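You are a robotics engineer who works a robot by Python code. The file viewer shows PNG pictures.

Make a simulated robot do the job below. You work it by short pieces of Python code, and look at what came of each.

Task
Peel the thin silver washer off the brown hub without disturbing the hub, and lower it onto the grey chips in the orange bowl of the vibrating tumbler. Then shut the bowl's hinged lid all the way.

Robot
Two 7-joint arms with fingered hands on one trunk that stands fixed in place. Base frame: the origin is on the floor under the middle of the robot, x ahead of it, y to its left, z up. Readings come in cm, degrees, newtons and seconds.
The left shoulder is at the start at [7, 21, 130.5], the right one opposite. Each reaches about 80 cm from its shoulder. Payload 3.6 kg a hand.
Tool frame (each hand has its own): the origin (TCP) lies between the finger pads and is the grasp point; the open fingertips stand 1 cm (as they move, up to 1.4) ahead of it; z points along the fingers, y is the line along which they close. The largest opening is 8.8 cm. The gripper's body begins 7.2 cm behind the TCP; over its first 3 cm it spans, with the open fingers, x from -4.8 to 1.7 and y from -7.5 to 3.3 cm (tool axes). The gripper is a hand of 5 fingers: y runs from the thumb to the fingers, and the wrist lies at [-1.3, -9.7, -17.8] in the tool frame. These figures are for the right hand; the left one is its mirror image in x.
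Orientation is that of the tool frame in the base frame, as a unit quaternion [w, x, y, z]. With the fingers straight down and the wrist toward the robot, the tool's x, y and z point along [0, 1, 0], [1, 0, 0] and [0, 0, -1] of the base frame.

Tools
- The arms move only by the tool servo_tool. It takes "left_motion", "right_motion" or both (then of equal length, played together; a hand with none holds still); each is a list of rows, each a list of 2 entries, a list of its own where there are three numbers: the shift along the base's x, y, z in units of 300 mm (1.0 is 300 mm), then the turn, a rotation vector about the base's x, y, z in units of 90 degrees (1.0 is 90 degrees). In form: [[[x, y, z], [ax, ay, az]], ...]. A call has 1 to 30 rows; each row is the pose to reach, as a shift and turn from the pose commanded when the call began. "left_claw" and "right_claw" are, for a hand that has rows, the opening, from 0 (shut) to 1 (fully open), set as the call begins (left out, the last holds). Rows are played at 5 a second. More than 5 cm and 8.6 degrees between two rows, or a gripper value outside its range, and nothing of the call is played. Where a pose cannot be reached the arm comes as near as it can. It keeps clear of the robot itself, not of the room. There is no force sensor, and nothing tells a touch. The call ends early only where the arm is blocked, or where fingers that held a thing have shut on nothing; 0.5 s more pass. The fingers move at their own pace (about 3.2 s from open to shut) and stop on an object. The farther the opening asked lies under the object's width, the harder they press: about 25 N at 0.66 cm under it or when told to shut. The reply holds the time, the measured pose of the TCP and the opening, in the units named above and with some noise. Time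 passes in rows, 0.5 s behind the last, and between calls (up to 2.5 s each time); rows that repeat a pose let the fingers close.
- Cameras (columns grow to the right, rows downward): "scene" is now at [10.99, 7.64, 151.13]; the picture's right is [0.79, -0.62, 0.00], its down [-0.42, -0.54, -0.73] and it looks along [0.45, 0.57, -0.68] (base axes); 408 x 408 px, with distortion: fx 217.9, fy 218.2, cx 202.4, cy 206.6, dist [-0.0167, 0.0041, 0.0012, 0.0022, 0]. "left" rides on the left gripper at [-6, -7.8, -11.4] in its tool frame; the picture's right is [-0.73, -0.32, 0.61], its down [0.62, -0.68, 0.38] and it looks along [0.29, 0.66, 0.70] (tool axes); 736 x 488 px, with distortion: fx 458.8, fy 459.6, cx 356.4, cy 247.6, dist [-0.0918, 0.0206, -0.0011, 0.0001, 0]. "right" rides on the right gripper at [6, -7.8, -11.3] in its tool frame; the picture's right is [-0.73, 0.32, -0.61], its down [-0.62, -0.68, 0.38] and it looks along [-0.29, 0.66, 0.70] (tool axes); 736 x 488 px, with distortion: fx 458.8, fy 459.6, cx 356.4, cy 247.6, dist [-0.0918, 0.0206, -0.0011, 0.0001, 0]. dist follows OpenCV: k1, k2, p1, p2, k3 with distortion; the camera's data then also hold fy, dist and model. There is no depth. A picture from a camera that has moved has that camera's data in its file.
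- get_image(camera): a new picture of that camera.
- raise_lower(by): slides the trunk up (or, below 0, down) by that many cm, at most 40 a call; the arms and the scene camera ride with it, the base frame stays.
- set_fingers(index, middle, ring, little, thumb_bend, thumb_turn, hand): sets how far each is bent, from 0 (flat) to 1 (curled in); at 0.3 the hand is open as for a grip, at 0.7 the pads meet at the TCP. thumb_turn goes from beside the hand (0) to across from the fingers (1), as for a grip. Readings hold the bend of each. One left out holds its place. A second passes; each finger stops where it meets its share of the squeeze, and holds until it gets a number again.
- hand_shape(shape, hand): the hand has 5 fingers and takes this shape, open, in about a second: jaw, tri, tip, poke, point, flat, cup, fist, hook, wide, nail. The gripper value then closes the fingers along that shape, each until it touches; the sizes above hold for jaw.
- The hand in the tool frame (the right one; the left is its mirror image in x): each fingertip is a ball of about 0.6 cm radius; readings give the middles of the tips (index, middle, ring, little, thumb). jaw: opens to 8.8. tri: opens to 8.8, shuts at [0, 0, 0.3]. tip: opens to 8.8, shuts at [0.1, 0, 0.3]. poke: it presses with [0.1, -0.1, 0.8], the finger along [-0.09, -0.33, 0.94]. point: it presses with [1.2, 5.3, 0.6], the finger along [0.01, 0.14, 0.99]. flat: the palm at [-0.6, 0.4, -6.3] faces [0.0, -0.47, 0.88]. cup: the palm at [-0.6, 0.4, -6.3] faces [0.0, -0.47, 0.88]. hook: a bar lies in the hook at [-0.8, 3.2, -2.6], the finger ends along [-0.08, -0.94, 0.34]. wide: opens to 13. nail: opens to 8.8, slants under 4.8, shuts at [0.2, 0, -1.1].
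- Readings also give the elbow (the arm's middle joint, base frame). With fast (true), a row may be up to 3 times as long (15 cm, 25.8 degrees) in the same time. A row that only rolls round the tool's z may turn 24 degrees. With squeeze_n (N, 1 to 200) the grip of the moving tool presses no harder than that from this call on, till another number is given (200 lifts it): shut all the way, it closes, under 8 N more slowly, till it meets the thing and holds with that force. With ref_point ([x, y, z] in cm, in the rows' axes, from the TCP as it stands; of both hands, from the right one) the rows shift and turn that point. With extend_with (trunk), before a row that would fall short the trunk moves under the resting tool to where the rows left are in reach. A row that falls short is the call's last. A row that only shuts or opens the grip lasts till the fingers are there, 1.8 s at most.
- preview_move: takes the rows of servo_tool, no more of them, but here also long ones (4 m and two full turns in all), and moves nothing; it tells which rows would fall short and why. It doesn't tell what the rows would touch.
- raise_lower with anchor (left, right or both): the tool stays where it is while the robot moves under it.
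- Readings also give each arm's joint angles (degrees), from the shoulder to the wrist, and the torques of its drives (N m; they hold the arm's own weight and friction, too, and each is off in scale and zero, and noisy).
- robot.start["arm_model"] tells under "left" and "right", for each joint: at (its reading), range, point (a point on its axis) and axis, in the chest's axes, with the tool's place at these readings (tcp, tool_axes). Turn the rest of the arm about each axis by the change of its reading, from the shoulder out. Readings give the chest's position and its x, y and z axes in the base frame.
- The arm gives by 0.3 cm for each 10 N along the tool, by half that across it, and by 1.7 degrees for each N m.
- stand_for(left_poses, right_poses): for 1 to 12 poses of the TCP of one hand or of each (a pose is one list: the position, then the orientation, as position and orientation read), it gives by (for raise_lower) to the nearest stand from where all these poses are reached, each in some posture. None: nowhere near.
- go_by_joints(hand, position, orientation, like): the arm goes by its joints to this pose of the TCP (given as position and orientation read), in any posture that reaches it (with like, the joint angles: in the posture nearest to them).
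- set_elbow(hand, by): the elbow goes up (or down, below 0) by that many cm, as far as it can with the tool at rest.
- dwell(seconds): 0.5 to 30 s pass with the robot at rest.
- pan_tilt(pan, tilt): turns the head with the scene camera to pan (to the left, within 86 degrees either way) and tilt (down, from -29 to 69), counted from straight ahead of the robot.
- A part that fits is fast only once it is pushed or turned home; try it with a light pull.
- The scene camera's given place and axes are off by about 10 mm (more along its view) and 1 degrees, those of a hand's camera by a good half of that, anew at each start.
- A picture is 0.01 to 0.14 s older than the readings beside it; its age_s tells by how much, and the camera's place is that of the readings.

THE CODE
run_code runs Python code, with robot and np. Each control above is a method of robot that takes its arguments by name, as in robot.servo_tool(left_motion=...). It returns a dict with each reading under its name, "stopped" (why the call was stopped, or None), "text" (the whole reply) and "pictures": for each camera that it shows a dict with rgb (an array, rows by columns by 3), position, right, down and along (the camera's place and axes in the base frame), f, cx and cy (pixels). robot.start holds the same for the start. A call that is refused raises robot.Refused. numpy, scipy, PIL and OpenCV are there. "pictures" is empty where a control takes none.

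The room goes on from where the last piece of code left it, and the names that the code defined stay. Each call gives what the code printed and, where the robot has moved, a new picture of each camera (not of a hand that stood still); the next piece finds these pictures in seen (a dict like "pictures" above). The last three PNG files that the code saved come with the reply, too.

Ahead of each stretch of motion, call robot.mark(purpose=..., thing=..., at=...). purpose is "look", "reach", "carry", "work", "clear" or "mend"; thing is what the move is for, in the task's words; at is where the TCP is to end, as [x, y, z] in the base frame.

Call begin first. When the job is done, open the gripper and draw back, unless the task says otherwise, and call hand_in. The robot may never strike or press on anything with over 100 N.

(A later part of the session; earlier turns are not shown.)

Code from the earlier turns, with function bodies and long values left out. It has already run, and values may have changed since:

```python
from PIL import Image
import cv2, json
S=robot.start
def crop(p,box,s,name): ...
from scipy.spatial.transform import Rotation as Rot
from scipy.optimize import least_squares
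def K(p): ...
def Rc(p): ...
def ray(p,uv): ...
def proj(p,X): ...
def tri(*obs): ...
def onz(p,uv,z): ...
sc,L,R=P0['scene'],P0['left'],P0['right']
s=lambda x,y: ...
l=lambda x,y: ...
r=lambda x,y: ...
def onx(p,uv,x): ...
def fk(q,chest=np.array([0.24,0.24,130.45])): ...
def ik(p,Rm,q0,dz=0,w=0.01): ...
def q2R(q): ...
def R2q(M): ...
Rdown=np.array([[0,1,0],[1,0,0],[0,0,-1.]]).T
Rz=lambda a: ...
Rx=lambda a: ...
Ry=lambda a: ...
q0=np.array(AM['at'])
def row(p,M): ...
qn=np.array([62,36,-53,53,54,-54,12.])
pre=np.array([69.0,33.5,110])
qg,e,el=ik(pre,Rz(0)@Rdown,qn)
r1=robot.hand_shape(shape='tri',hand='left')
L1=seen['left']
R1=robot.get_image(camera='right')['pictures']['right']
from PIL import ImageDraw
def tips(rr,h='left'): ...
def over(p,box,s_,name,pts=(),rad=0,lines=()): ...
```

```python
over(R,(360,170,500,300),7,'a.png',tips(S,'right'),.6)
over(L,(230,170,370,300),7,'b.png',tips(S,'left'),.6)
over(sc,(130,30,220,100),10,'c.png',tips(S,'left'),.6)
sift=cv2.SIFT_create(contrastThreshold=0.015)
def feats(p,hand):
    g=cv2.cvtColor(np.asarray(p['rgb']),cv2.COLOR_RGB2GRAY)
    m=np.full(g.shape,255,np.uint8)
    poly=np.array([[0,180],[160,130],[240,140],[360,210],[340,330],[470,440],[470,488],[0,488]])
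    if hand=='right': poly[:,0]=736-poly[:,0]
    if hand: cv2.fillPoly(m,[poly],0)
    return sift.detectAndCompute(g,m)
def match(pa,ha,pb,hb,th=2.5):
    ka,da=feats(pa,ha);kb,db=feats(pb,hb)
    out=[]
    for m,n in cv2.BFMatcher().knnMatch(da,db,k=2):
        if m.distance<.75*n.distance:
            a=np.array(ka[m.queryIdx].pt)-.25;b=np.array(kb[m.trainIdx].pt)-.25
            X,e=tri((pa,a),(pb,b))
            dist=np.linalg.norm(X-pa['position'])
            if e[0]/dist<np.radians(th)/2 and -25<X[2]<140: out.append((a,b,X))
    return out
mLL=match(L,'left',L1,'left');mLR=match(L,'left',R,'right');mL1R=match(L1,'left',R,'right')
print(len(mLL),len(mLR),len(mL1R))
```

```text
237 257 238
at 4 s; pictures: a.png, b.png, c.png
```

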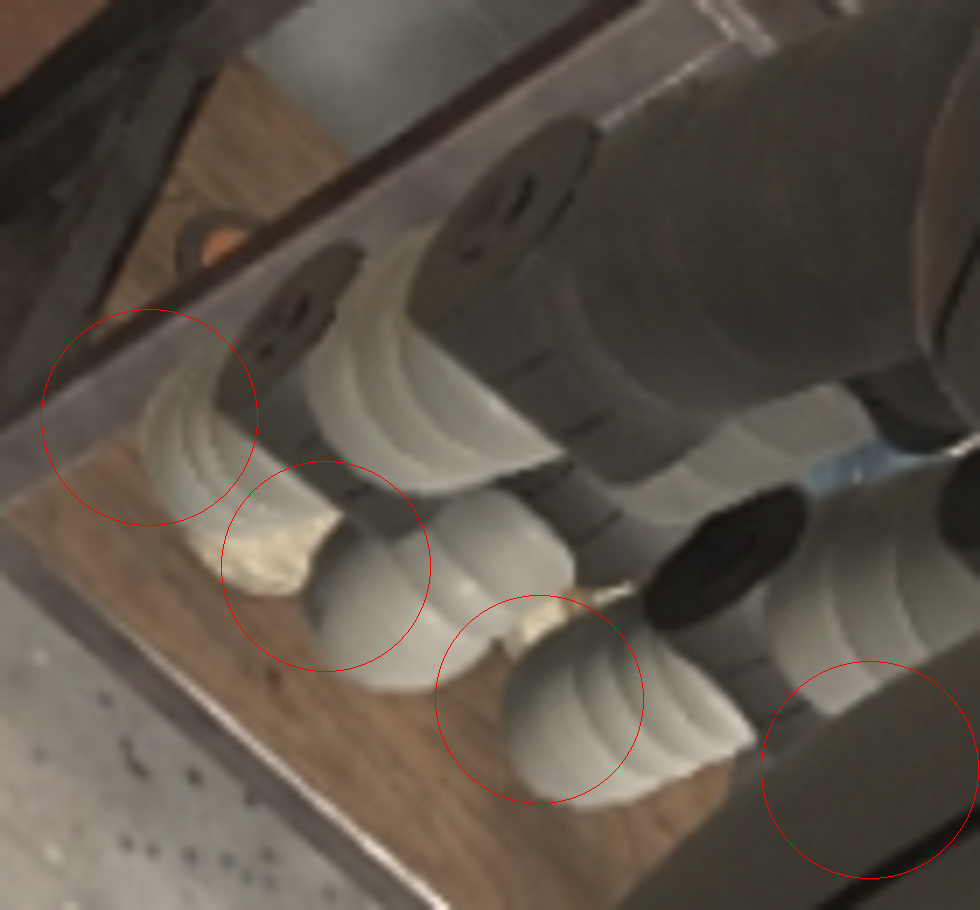

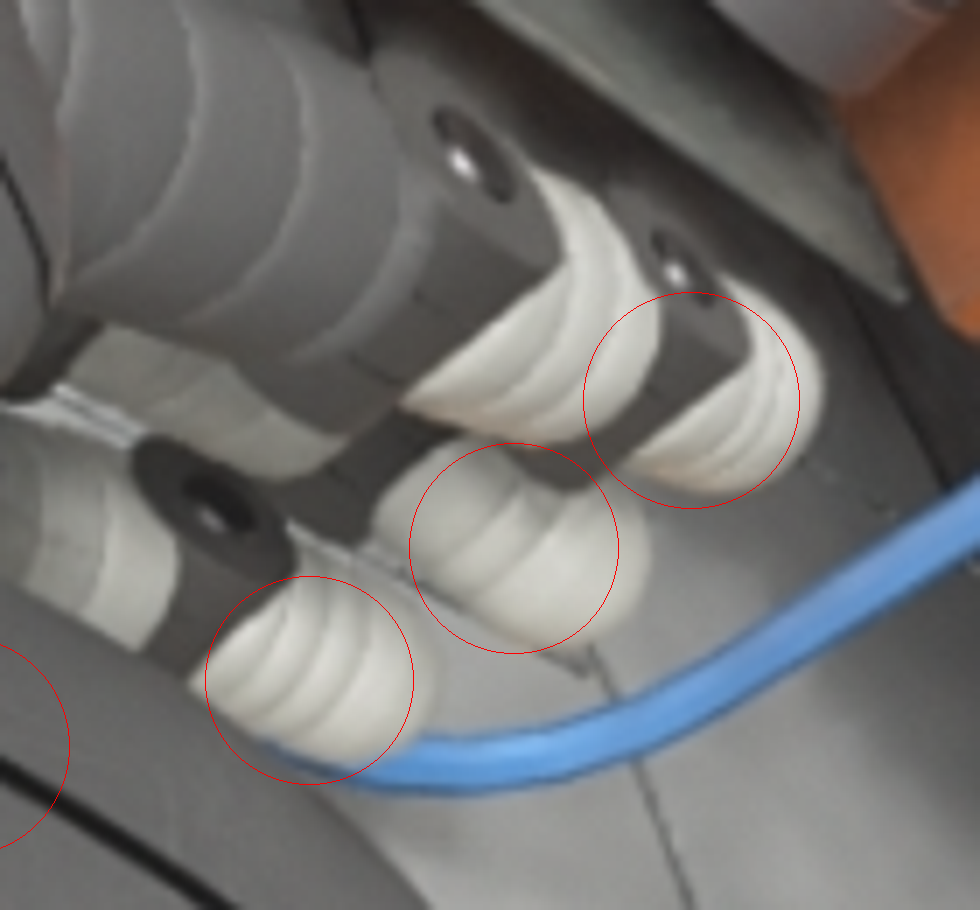

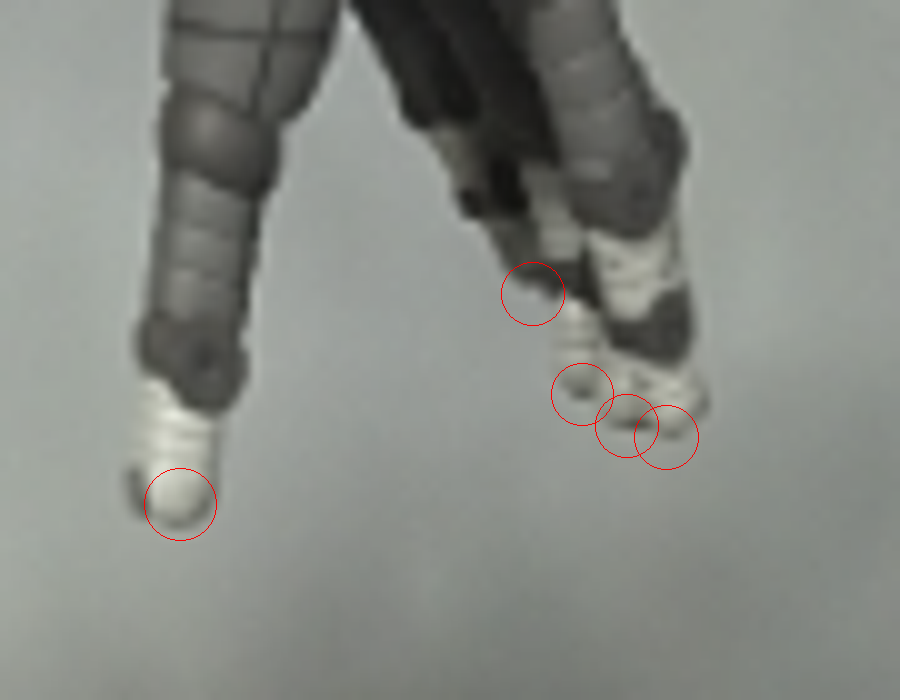

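```python
def corr(p,x,e=None):
    q=dict(p);M=Rc(p).T
    U,_,Vt=np.linalg.svd(M);M=U@Vt
    pos=np.array(p['position'],float)+M@x[:3];M=M@Rot.from_rotvec(x[3:6],degrees=True).as_matrix()
    if e is not None:
        pos=pos+e[:3];M=Rot.from_rotvec(e[3:],degrees=True).as_matrix()@M
    q['position']=pos;q['right'],q['down'],q['along']=M.T;return q
def rays(p,uv):
    n=cv2.undistortPoints(np.array(uv,float).reshape(-1,1,2),K(p),np.array(p['dist'],float))[:,0]
    d=np.c_[n,np.ones(len(n))]@Rc(p);return d/np.linalg.norm(d,axis=1)[:,None]
def epi(pa,pb,m):
    A=rays(pa,[k[0] for k in m]);B=rays(pb,[k[1] for k in m]);t=pb['position']-pa['position'];t=t/np.linalg.norm(t)
    na=np.cross(t,A);nb=np.cross(t,B)
    return 459*np.sum(na*B,1)/np.sqrt(np.sum(na**2,1)+np.sum(nb**2,1))
def flo(pa,pb,m):
    A=rays(pa,[k[0] for k in m]);X=pa['position']+A*(-pa['position'][2]/A[:,2])[:,None]
    return (proj(pb,X)-np.array([k[1] for k in m])).ravel()
def darkc(p,c,rad):
    g=np.asarray(p['rgb']).astype(float).mean(2);yy,xx=np.mgrid[:g.shape[0],:g.shape[1]]
    m=(xx-c[0])**2+(yy-c[1])**2<rad**2
    w=np.clip((100-g)/(100-45),0,1)*m
    return np.array([(w*xx).sum(),(w*yy).sum()])/w.sum()
wL=darkc(L,l(320,260),11);wR=darkc(R,r(273,277),13);wL1=darkc(L1,(468.5,413),35);wR1=darkc(R1,(45,115),13);wS=darkc(sc,s(872,463),4)
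print(wL,wR,wL1,wR1,wS)
mRR=match(R,'right',R1,'right',th=180)
views=[(L,0),(L1,0),(R,1),(R1,1),(sc,2)]
isfloor=lambda m:[k for k in m if abs(k[2][2])<14 and k[2][1]<20 and k[2][0]<135]
def cams(x): return [corr(p,x[6*i:6*i+6],x[21+6*j:27+6*j]) for j,(p,i) in enumerate(views)]
mL1R1=match(L1,'left',R1,'right')
def res(x,parts=False):
    a,b,c,d,e=cams(x);W=x[18:21];o={}
    o['prior']=x[:18]/np.array([.35]*3+[.45]*3+[.35]*3+[.45]*3+[.7]*3+[.7]*3)
    o['noise']=x[21:]/np.tile([.06]*3+[.12]*3,len(views))
    o['epi']=np.r_[epi(a,b,mLL),epi(a,c,mLR),epi(b,c,mL1R),epi(b,d,mL1R1)]/1.0
    o['floor']=np.r_[flo(a,b,isfloor(mLL)),flo(a,c,isfloor(mLR)),flo(b,c,isfloor(mL1R)),flo(b,d,isfloor(mL1R1))]/1.5
    o['w']=np.concatenate([proj(p,W)[0]-u for p,u in [(a,wL),(b,wL1),(c,wR),(d,wR1),(e,wS)]])/.4
    t0=tips(S);t1=tips(r1);tr=tips(S,'right')
    o['tips']=np.concatenate([
      (proj(b,t1[:2])-np.array([[260+607/8-.5,170+418/8-.5],[260+418/8-.5,170+600/8-.5]])).ravel()/2.5,
      (proj(a,t0[:3])-np.array([[230+717/7-.5,170+387/7-.5],[230+548/7-.5,170+552/7-.5],[230+335/7-.5,170+668/7-.5]])).ravel()/2.5,
      (proj(c,tr[:3])-np.array([[360+252/7-.5,170+450/7-.5],[360+408/7-.5,170+590/7-.5],[360+602/7-.5,170+708/7-.5]])).ravel()/2.5,
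      (proj(d,t1[[0,1,4]])-np.array([[600/6-.5,388/6-.5],[545/6-.5,345/6-.5],[205/6-.5,590/6-.5]])).ravel()/1.2,
      (proj(e,t0[[0,4]])-np.array([[130+67.3-.5,30+40.5-.5],[130+17.6-.5,30+49.2-.5]])).ravel()/1.])
    return o if parts else np.concatenate(list(o.values()))
x0=np.zeros(21+6*len(views));x0[18:21]=[68,33.7,103]
sol=least_squares(res,x0,loss='soft_l1');sol=least_squares(res,sol.x,loss='cauchy',f_scale=2)
X=sol.x;print(X[:18].reshape(3,6),X[18:21],X[21:].reshape(-1,6))
for k,v in res(X,True).items(): print(k,len(v),np.median(abs(v)), v if len(v)<35 else '')
print('sd',np.sqrt(np.diag(np.linalg.inv(sol.jac.T@sol.jac)))[:21])
```

```text
[513.5  151.56] [ 45.   115.83] [468.54 412.91] [ 45.2  115.15] [287.45 195.15]
[[-0.22 -0.08 -0.25 -0.09  0.34  0.39]
 [-0.6   0.05 -0.98  0.51 -0.03 -0.44]
 [-0.05 -0.03  0.06 -0.48 -0.19  0.36]] [ 67.51  33.85 103.34] [[-0.02  0.04 -0.02  0.02  0.02 -0.07]
 [ 0.02 -0.04  0.03 -0.01  0.01  0.04]
 [-0.01  0.    0.01 -0.01 -0.01  0.02]
 [ 0.    0.01 -0.01 -0.   -0.    0.01]
 [ 0.    0.   -0.   -0.    0.02 -0.  ]]
prior 18 0.5718218634554951 [-0.64 -0.24 -0.73 -0.2   0.75  0.87 -1.73  0.15 -2.79  1.13 -0.06 -0.98
 -0.08 -0.05  0.09 -0.69 -0.27  0.51]
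noise 30 0.11921109036027891 [-0.32  0.63 -0.34  0.15  0.15 -0.57  0.31 -0.61  0.51 -0.12  0.05  0.36
 -0.19  0.01  0.1  -0.04 -0.07  0.18  0.01  0.14 -0.1  -0.01 -0.03  0.11
  0.    0.01 -0.   -0.03  0.14 -0.02]
epi 954 0.06951193230017343 
floor 648 0.07767321629445215 
w 10 0.10801354059111645 [ 0.01 -0.13  0.05 -0.12 -0.23 -0.18 -0.23  0.09  0.03  0.1 ]
tips 26 0.441959686944017 [-0.07 -0.18  0.23 -0.74 -0.2   1.11 -0.56  0.11  0.11  1.05 -0.37 -0.23
  0.08 -0.07  0.47  0.5  -0.36  0.64  0.22  0.6   0.85 -0.91 -0.54  0.71
  0.42 -0.81]
sd [0.07 0.08 0.16 0.16 0.13 0.17 0.11 0.09 0.21 0.14 0.17 0.15 0.44 0.52
 0.36 0.49 0.38 0.47 0.14 0.1  0.2 ]
at 4 s; pictures: none, as the robot has not moved
```

```python
cL,cL1,cR,cR1,cS=cams(X);W=X[18:21].copy()
CL=lambda p:corr(p,X[0:6]);CR=lambda p:corr(p,X[6:12]);CS=lambda p:corr(p,X[12:18])
l1=lambda x,y:(380+x/4-.5,240+y/4-.5)
for q in [(150,700),(588,700),(365,459),(380,944)]:
    P=onz(cL1,l1(*q),W[2]);print(P,np.linalg.norm(P-W))
print('ball',tri((cL1,l1(594,867)),(cR,r(192,443)),(cL,l(416,382))))
print('box',tri((cL,l(125,250)),(cR,r(440,118)),(cL1,l1(42,280))))
print('bowl front right',tri((cS,s(772,642)),(cL,(596,240))))
print('bowl back right',tri((cS,s(527,445)),(cL,(408,377))))
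print('chips corner',tri((cS,s(524,500)),(cL,(435.5,385))))
for z in (90,91,92):
    print(z,[onz(cS,s(*q),z) for q in [(772,642),(527,445),(230,593),(455,885)]])
    print('  L',[onz(cL,q,z) for q in [(596,240),(408,377),(735,395)]])
mSL=match(cS,None,cL,'left',th=.6)
print(np.array([k[2] for k in mSL if k[2][2]>60]))
print('wall',np.array([tri((cL,k[0]),(cL1,k[1]))[0] for k in mLL if k[2][1]>70]))
```

```text
[ 68.65  35.96 103.34] 2.395579362519076
[ 66.27  31.86 103.34] 2.349679735836333
[ 69.5   32.55 103.34] 2.3746630361695673
[ 65.38  34.82 103.34] 2.337844266779068
ball (array([65.85, 33.83, 98.63]), [0.07, 0.03, 0.04])
box (array([77.48, 37.13, 97.86]), [0.02, 0.02, 0.01])
bowl front right (array([57.49, 32.61, 88.41]), [0.02, 0.02])
bowl back right (array([57.55, 68.14, 88.41]), [0.08, 0.08])
chips corner (array([56.62, 67.31, 81.14]), [0.3, 0.3])
90 [array([56.34, 31.97, 90.  ]), array([56.29, 66.62, 90.  ]), array([21.5 , 66.97, 90.  ]), array([22.52, 31.73, 90.  ])]
  L [array([56.71, 32.79, 90.  ]), array([56.86, 67.41, 90.  ]), array([32.19, 33.34, 90.  ])]
91 [array([55.59, 31.58, 91.  ]), array([55.55, 65.65, 91.  ]), array([21.33, 66.01, 91.  ]), array([22.33, 31.34, 91.  ])]
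  L [array([56.23, 32.9 , 91.  ]), array([56.37, 66.98, 91.  ]), array([32.1 , 33.45, 91.  ])]
92 [array([54.85, 31.18, 92.  ]), array([54.8 , 64.69, 92.  ]), array([21.16, 65.04, 92.  ]), array([22.14, 30.94, 92.  ])]
  L [array([55.75, 33.01, 92.  ]), array([55.89, 66.54, 92.  ]), array([32.01, 33.55, 92.  ])]
[[ 36.75  54.15  81.5 ]
 [ 31.02  41.99  81.25]
 [ 32.19  43.37  81.25]
 [ 33.66  44.62  81.36]
 [ 43.66  45.8   88.82]
 [113.86  45.48  81.73]
 [155.55  49.96  82.51]
 [207.93  72.2  100.69]]
wall [[181.17  72.14  99.83]]
at 4 s; pictures: none, as the robot has not moved
```

```python
cmd_p=np.array([69.45,33.55,109.85]);cmd_R=Rdown.copy()
def mkrows(ps,Rs):
    return [[[float(v) for v in (np.array(p)-cmd_p)/30],[float(v) for v in Rot.from_matrix(M@cmd_R.T).as_rotvec(degrees=True)/90]] for p,M in zip(ps,Rs)]
def show(rr):
    for k in ('stopped','time','left_position','left_orientation','left_opening','left_bend','left_fingertips','left_joint angles','left_joint torques','left_elbow','chest position'): print(k,rr.get(k))
    print([ln for ln in rr['text'].split('\n') if not ln.startswith(('left_','right_','time','trunk','chest','head'))])
def play(ps,Rs=None,**kw):
    global cmd_p,cmd_R
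    if Rs is None: Rs=[cmd_R]*len(ps)
    rr=robot.servo_tool(left_motion=mkrows(ps,Rs),**kw)
    cmd_p=np.array(ps[-1],float);cmd_R=Rs[-1]
    show(rr);return rr
def ease(n): 
    t=np.arange(1,n+1)/n;return t*t*(3-2*t)
goal=np.array([67.5,33.85,104.1])
robot.mark(purpose="reach",thing="thin silver washer",at=list(map(float,goal)))
e=ease(9);exy=np.r_[ease(6),1,1,1]
ps=[np.r_[cmd_p[:2]+(goal-cmd_p)[:2]*a,cmd_p[2]+(goal-cmd_p)[2]*b] for a,b in zip(exy,e)]
r2=play(ps,left_claw=0.70)
print(tips(r2))
```

```text
stopped None
time 7.0
left_position [67.41, 33.87, 104.11]
left_orientation [-0.001, 0.707, 0.708, 0.0]
left_opening 6.11
left_bend [0.41, 0.42, 0.95, 0.96, 0.44, 0.99]
left_fingertips [[-0.6, 3.68, 0.46], [0.72, 3.72, 0.29], [2.08, -0.65, -4.74], [3.13, -0.67, -5.21], [-0.03, -3.71, 0.2]]
left_joint angles [64.3, 45.2, -60.3, 68.0, 56.8, -57.8, 21.0]
left_joint torques [13.6, 3.85, 6.14, 2.44, -0.17, 0.45, -0.03]
left_elbow [28.48, 41.29, 121.39]
chest position [0.29, 0.21, 130.54]
["left joints allow a turn about the tool's z of: [50.0, -90.0]"]
[[ 71.09  33.28 103.64]
 [ 71.13  34.6  103.82]
 [ 66.76  35.94 108.85]
 [ 66.74  36.99 109.33]
 [ 63.7   33.84 103.92]]
at 7 s; pictures: scene, left
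```

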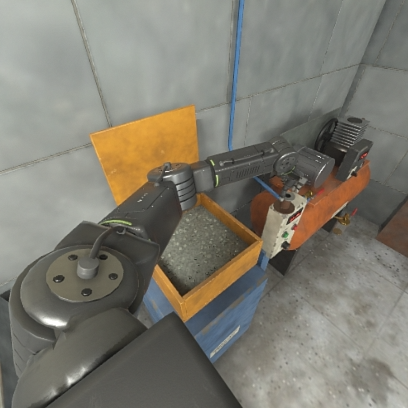

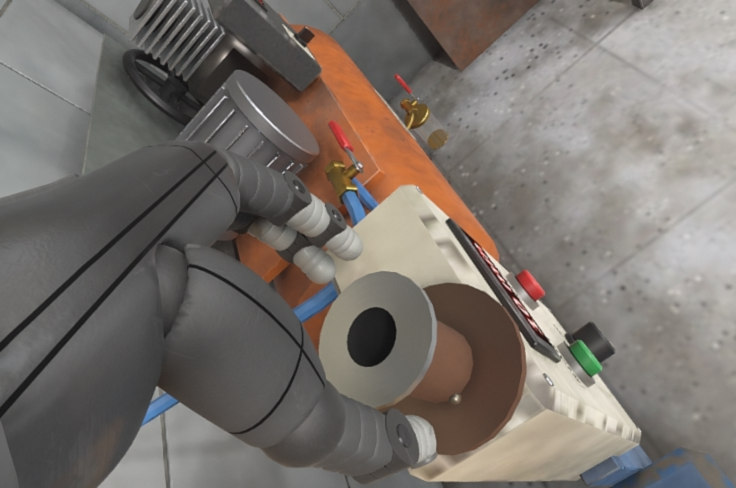

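```python
L2=seen['left'];sc2=seen['scene'];R2=robot.get_image(camera='right')['pictures']['right']
circ=lambda c,rad:[np.array(c)+rad*np.array([np.cos(a),np.sin(a),0]) for a in np.linspace(0,2*np.pi,50)]
over(CL(L2),(270,190,540,488),4,'a.png',tips(r2),.6,[circ(W,2.365)])
over(CR(R2),(0,50,120,170),8,'b.png',tips(r2),.6,[circ(W,2.365)])
over(CS(sc2),(255,160,320,225),14,'c.png',tips(r2),.6,[circ(W,2.365)])
wL2=darkc(L2,(371,337),38)
print(wL2,proj(CL(L2),W),tri((CL(L2),wL2),(CL(L1),wL1)),onz(CL(L2),wL2,W[2]))
```

```text
[371.49 336.69] [[371.92 334.49]] (array([ 67.51,  33.93, 103.25]), [0.02, 0.02]) [ 67.45  33.9  103.34]
at 7 s; pictures: a.png, b.png, c.png
```

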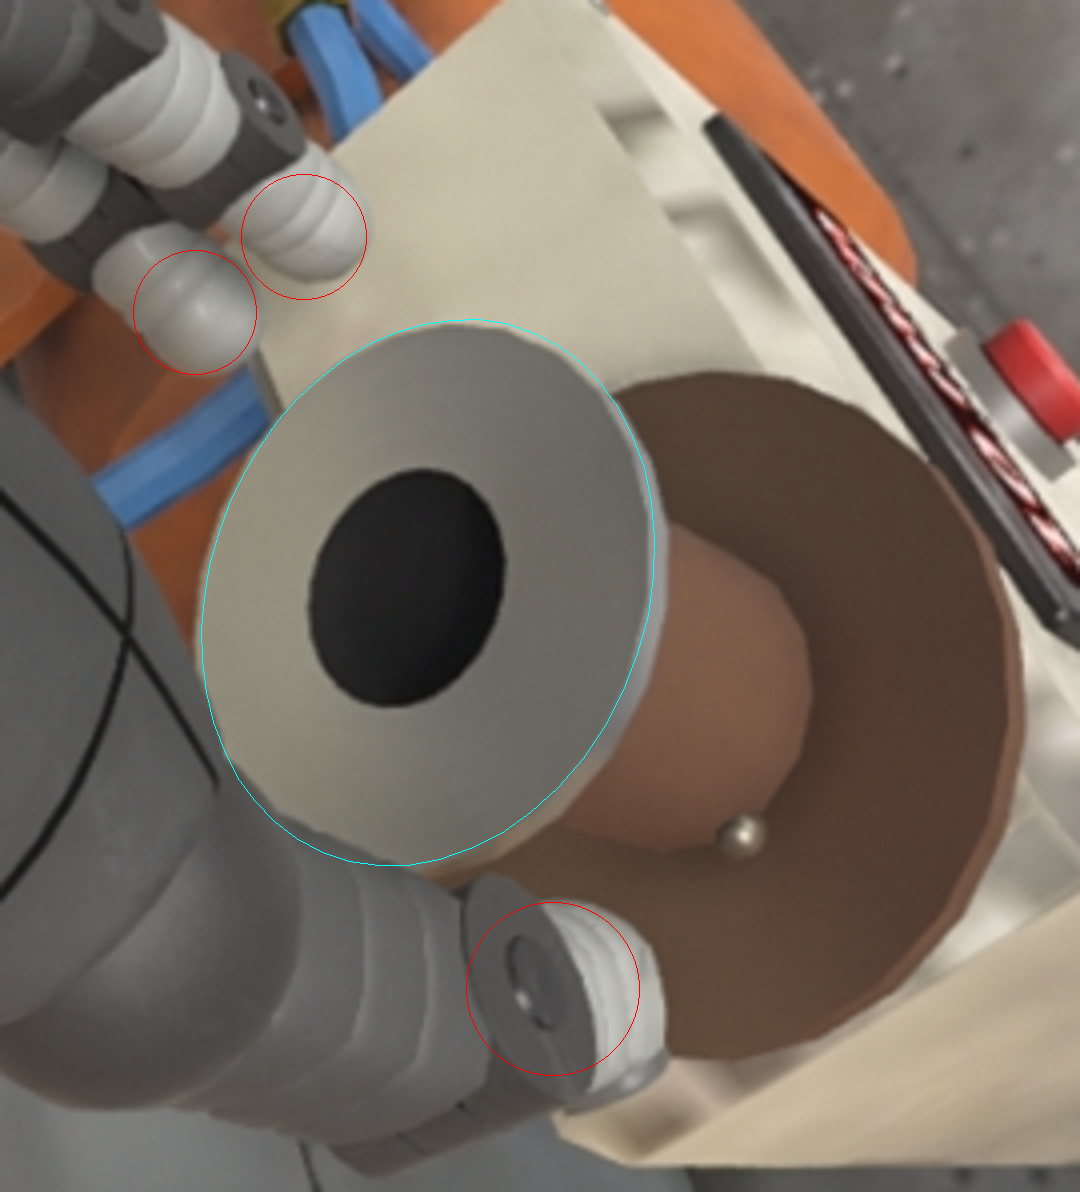

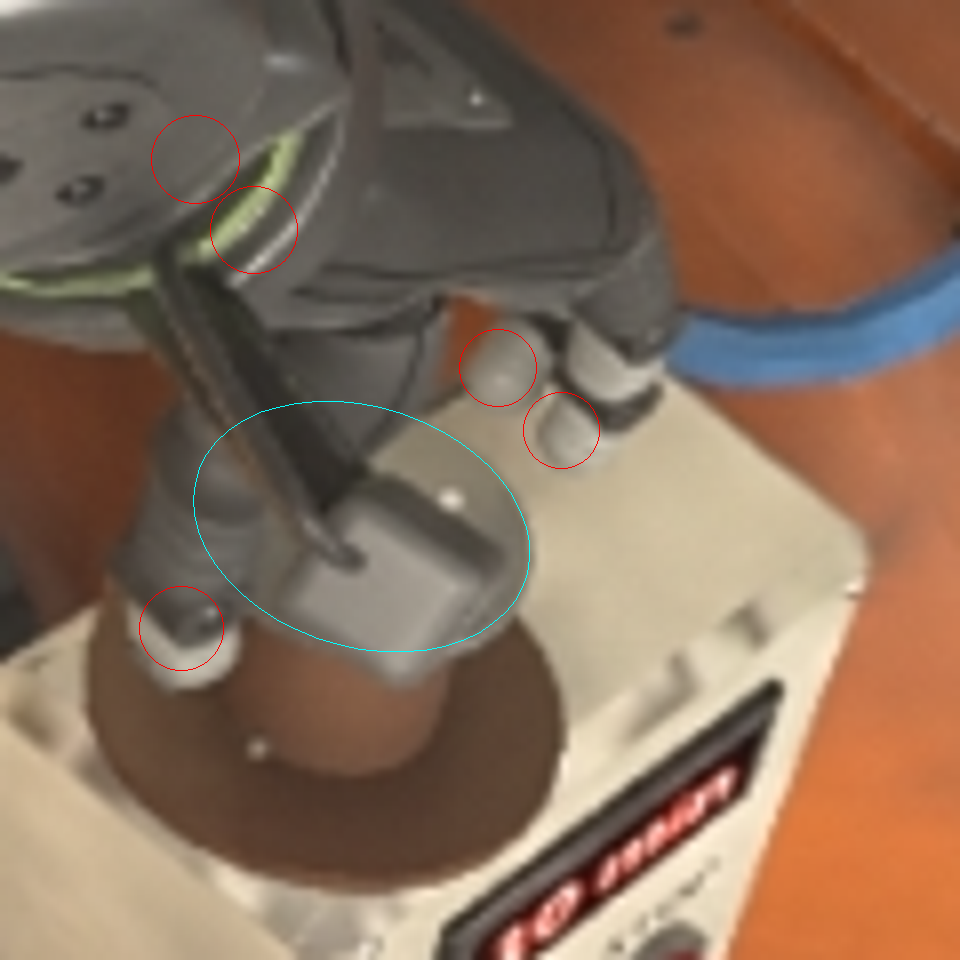

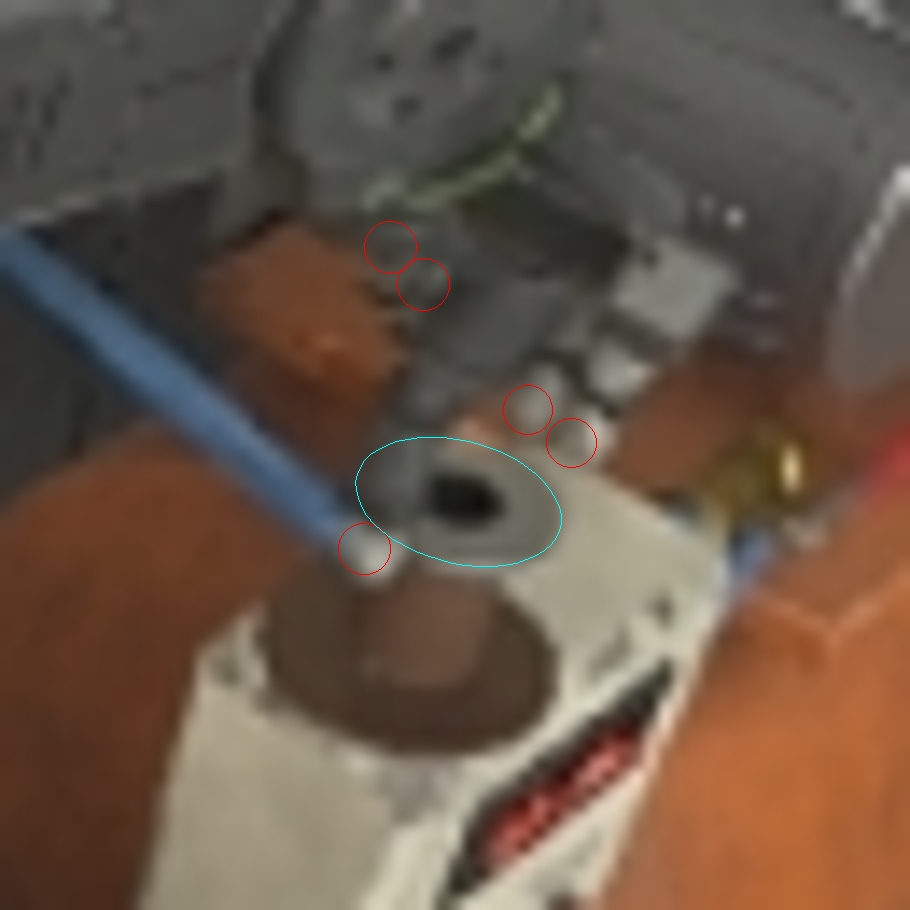

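```python
goal=cmd_p+np.array([0.08,0.0,-0.72])
robot.mark(purpose="reach",thing="thin silver washer",at=list(map(float,goal)))
r3=play([cmd_p+(goal-cmd_p)*.6,goal])
r3=play([goal],left_claw=0.0,squeeze_n=6)
print(tips(r3))
```

```text
stopped None
time 7.8
left_position [67.45, 33.86, 103.66]
left_orientation [0.0, 0.707, 0.708, 0.0]
left_opening 6.11
left_bend [0.41, 0.42, 0.95, 0.96, 0.44, 0.99]
left_fingertips [[-0.6, 3.68, 0.46], [0.72, 3.72, 0.29], [2.08, -0.65, -4.74], [3.13, -0.67, -5.21], [-0.03, -3.71, 0.2]]
left_joint angles [63.8, 44.8, -60.4, 67.2, 56.6, -57.0, 20.8]
left_joint torques [12.74, 2.97, 5.72, 1.73, -0.23, 0.57, -0.04]
left_elbow [28.76, 40.96, 121.49]
chest position [0.3, 0.21, 130.54]
["left joints allow a turn about the tool's z of: [50.0, -90.0]"]
stopped None
time 9.6
left_position [67.45, 33.86, 103.66]
left_orientation [-0.001, 0.707, 0.708, 0.0]
left_opening 4.24
left_bend [0.52, 0.51, 0.99, 0.99, 0.5, 1.0]
left_fingertips [[-0.74, 2.56, 0.35], [0.7, 2.68, 0.27], [2.15, -0.58, -5.11], [3.02, -0.67, -5.48], [-0.06, -2.85, 0.23]]
left_joint angles [63.8, 44.8, -60.4, 67.2, 56.6, -57.0, 20.8]
left_joint torques [12.34, 3.58, 5.88, 2.18, -0.15, 0.46, 0.01]
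left_elbow [28.76, 40.96, 121.49]
chest position [0.3, 0.2, 130.54]
["left joints allow a turn about the tool's z of: [50.0, -90.0]"]
[[ 70.01  33.12 103.31]
 [ 70.13  34.56 103.39]
 [ 66.87  36.   108.77]
 [ 66.78  36.87 109.15]
 [ 64.6   33.8  103.43]]
at 10 s; pictures: scene, left
```

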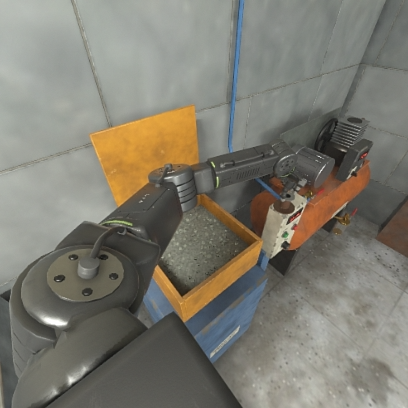

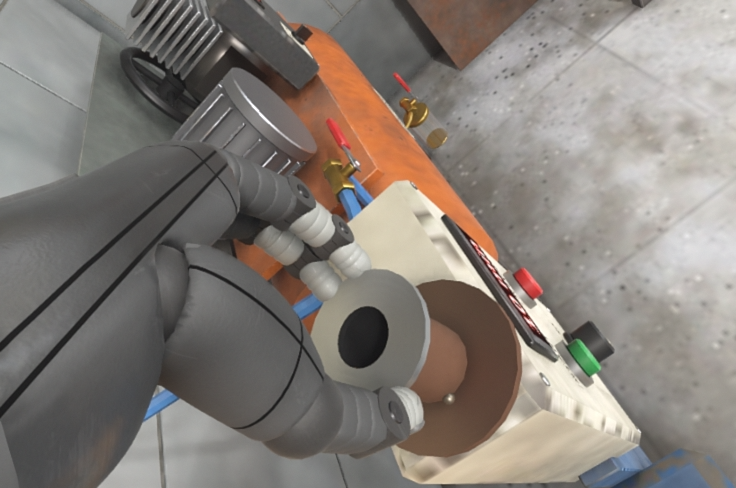

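```python
g=robot.get_image(camera='left');L3=g['pictures']['left'];print(g['text'])
over(CL(L3),(270,190,540,488),4,'a.png',tips(r3),.6,[circ(W,2.365)])
over(CS(seen['scene']),(255,160,320,225),14,'c.png')
wL3=darkc(L3,(364,336),38);print(onz(CL(L3),wL3,W[2]))
```

```text
taken
[ 67.67  33.75 103.34]
at 10 s; pictures: a.png, c.png
```

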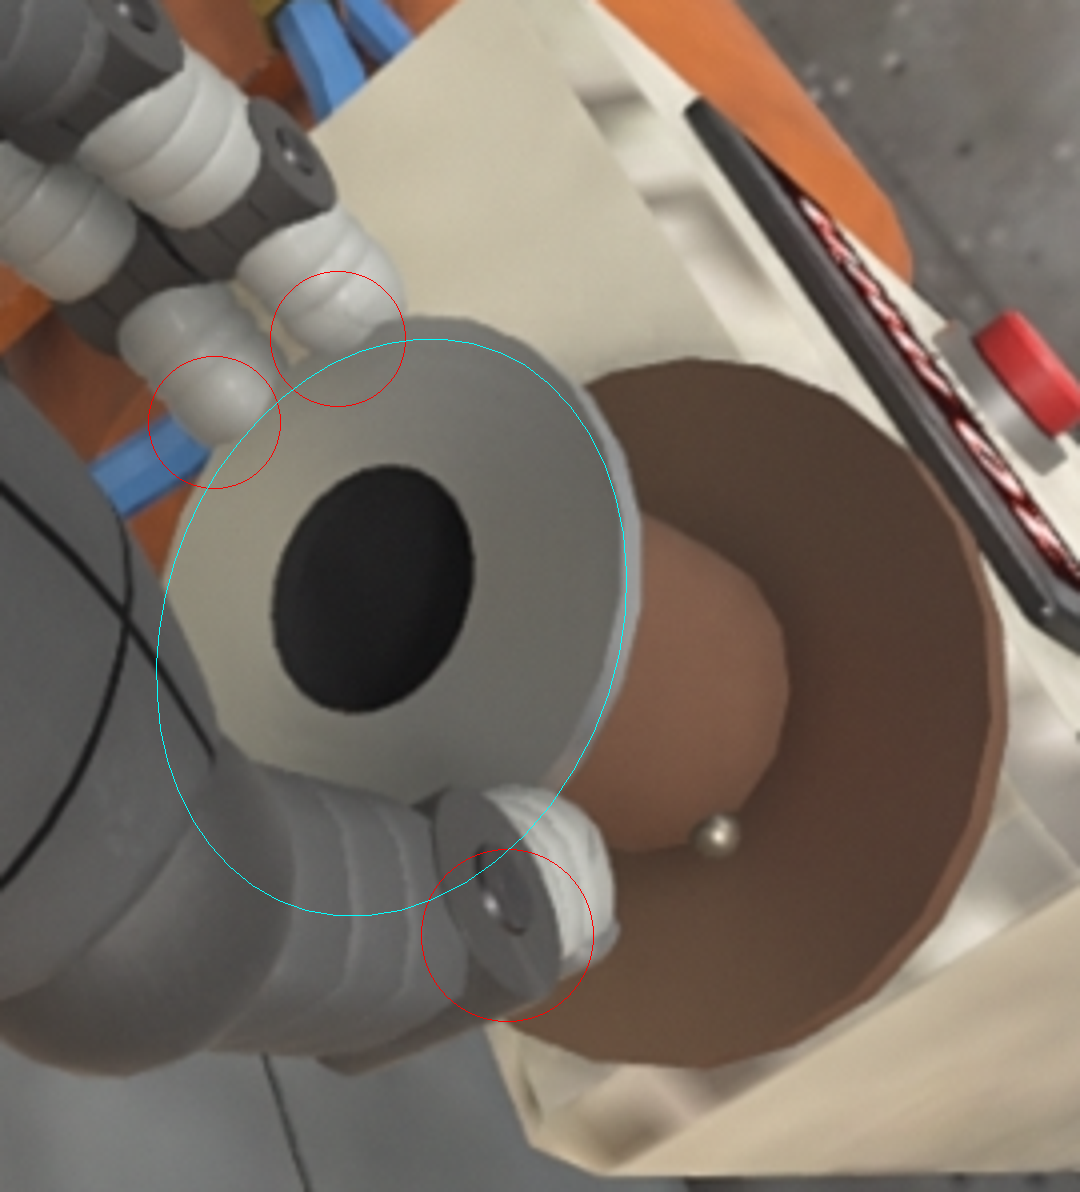

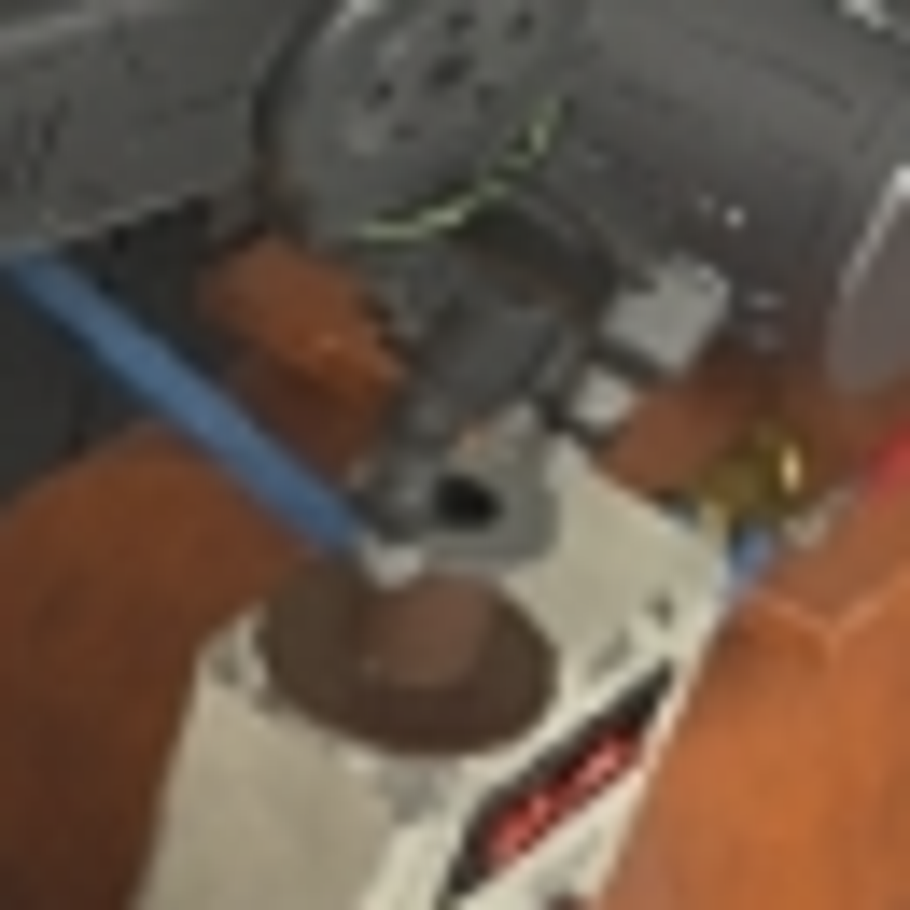

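```python
robot.mark(purpose="carry",thing="thin silver washer",at=[float(v) for v in cmd_p+[0,0,2.5]])
r4=play([cmd_p+[0,0,h] for h in (.2,.55,1.05,1.75,2.5)])
L4=r4['pictures'].get('left') or robot.get_image(camera='left')['pictures']['left']
over(CL(L4),(270,190,540,488),4,'a.png',[np.array([65.85,33.83,98.63])],.2)
```

```text
stopped None
time 11.2
left_position [67.49, 33.89, 106.04]
left_orientation [0.0, 0.706, 0.708, 0.0]
left_opening 4.21
left_bend [0.51, 0.51, 1.0, 1.0, 0.5, 1.0]
left_fingertips [[-0.74, 2.56, 0.35], [0.7, 2.68, 0.27], [2.03, -0.43, -5.48], [3.11, -0.48, -5.92], [-0.14, -2.75, 0.17]]
left_joint angles [65.8, 45.6, -59.5, 68.7, 57.3, -60.1, 20.6]
left_joint torques [13.77, 3.75, 6.39, 2.4, -0.06, 0.48, -0.06]
left_elbow [28.84, 41.1, 122.2]
chest position [0.3, 0.21, 130.54]
["left joints allow a turn about the tool's z of: [50.0, -90.0]"]
at 11 s; pictures: scene, left, a.png
```

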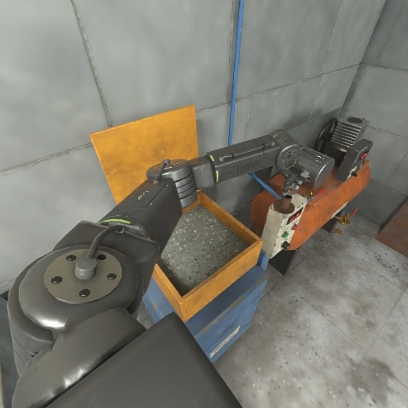

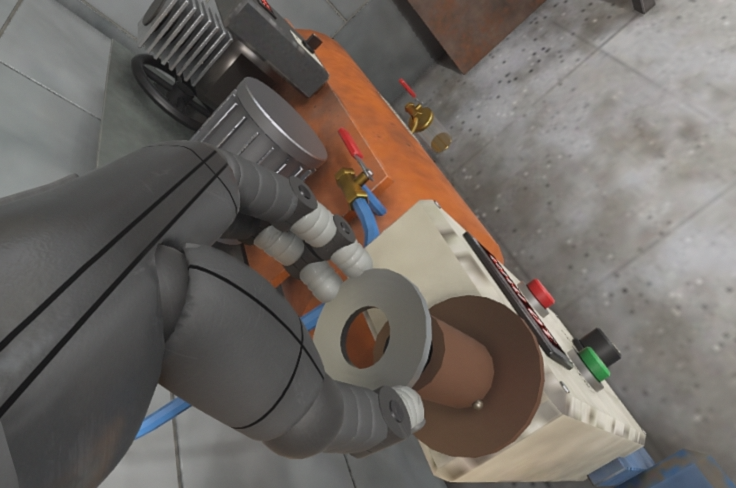

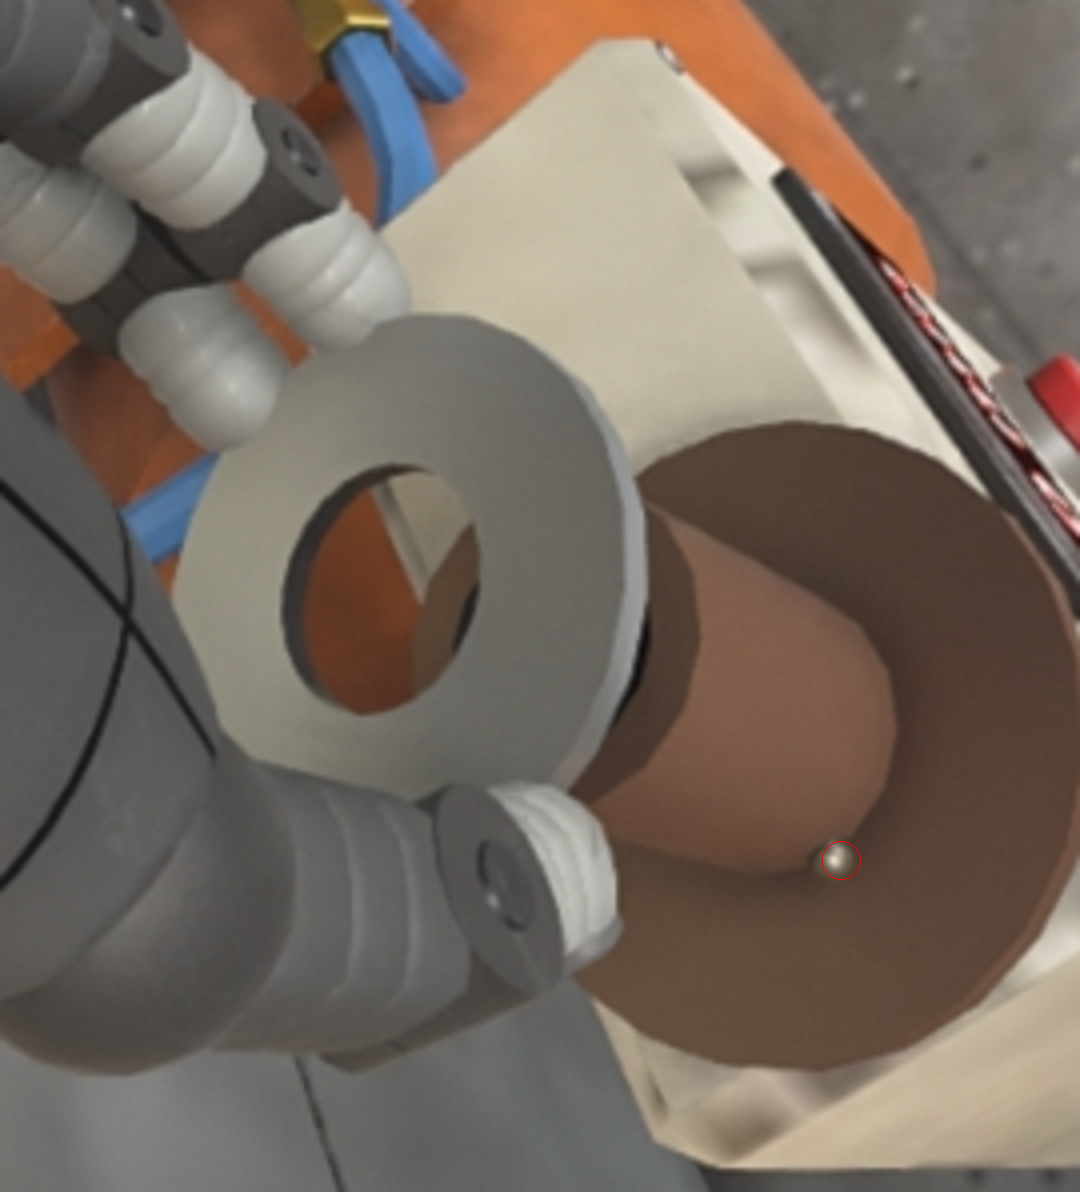

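```python
def bez(P,t):
    P=[np.array(p,float) for p in P]
    while len(P)>1: P=[a*(1-t)+b*t for a,b in zip(P[:-1],P[1:])]
    return P[0]
goal=np.array([41.5,48.5,85.5])
ps=[bez([cmd_p,cmd_p+[-8,4,4],goal+[1,-.5,20],goal],t) for t in ease(18)]
print(np.linalg.norm(np.diff(np.array([cmd_p]+ps),axis=0),axis=1))
pv=robot.preview_move(left_motion=mkrows(ps,[cmd_R]*len(ps)))['text'];print(pv)
if 'fall short' not in pv:
    robot.mark(purpose="carry",thing="thin silver washer",at=[41.5,48.5,82.2])
    r5=play(ps)
```

```text
[0.26 0.77 1.25 1.73 2.19 2.61 2.97 3.24 3.42 3.5  3.49 3.43 3.3  3.09
 2.74 2.22 1.48 0.53]
every row is in reach
left fingertips at the last pose, as now bent (base frame): [[43.9, 47.8, 85.4], [44.0, 49.2, 85.4], [40.9, 50.6, 91.2], [40.8, 51.6, 91.6], [38.5, 48.4, 85.5]]
stopped stopped in row 12 (left hand): the held thing left the tool; the commanded pose is now the measured one
time 14.0
left_position [45.39, 45.96, 98.9]
left_orientation [0.0, 0.706, 0.708, 0.0]
left_opening 2.07
left_bend [0.59, 0.6, 0.95, 0.96, 0.61, 1.0]
left_fingertips [[-0.71, 1.68, 0.38], [0.74, 1.75, 0.42], [2.13, -0.6, -4.59], [2.96, -0.71, -5.17], [-0.03, -1.73, 0.26]]
left_joint angles [38.9, 90.3, -64.6, 105.3, 63.0, -30.9, 30.7]
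left_joint torques [4.09, 9.42, 6.07, 0.8, -0.22, 0.57, 0.0]
left_elbow [9.42, 51.57, 129.52]
chest position [0.26, 0.21, 130.45]
["left joints allow a turn about the tool's z of: [0.0, -60.0]", 'stopped in row 12 (left hand): the held thing left the tool; the commanded pose is now the measured one']
at 14 s; pictures: scene, left
```

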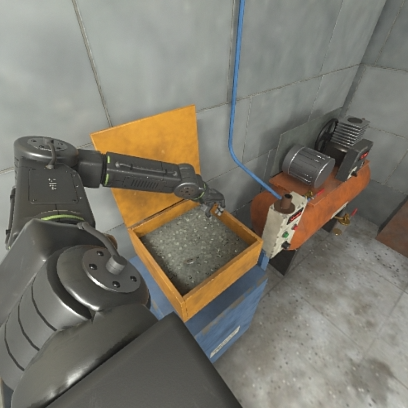

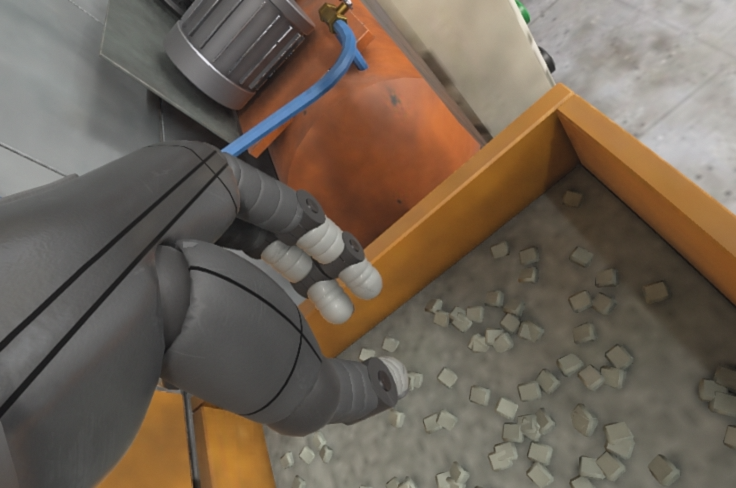

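```python
cmd_p=np.array(r5['left_position']);cmd_R=q2R(r5['left_orientation'])
print(np.array(ps[:13]))
L5=seen['left'];sc5=seen['scene'];R5=robot.get_image(camera='right')['pictures']['right']
crop(sc5,(120,170,320,380),5,'a.png')
Image.fromarray(np.asarray(R5['rgb'])).resize((1472,976),Image.BICUBIC).save('b.png')
d=np.abs(np.asarray(sc5['rgb']).astype(int)-np.asarray(sc['rgb']).astype(int)).sum(2)
Image.fromarray(np.clip(d*3,0,255).astype(np.uint8)).resize((1224,1224)).save('c.png')
```

```text
[[ 67.36  33.96 105.98]
 [ 66.73  34.28 106.26]
 [ 65.66  34.83 106.63]
 [ 64.17  35.63 106.98]
 [ 62.25  36.66 107.2 ]
 [ 59.97  37.93 107.18]
 [ 57.39  39.37 106.8 ]
 [ 54.66  40.92 105.99]
 [ 51.91  42.49 104.69]
 [ 49.32  43.99 102.9 ]
 [ 47.    45.33 100.65]
 [ 45.08  46.44  98.03]
 [ 43.61  47.29  95.2 ]]
at 14 s; pictures: a.png, b.png, c.png
```

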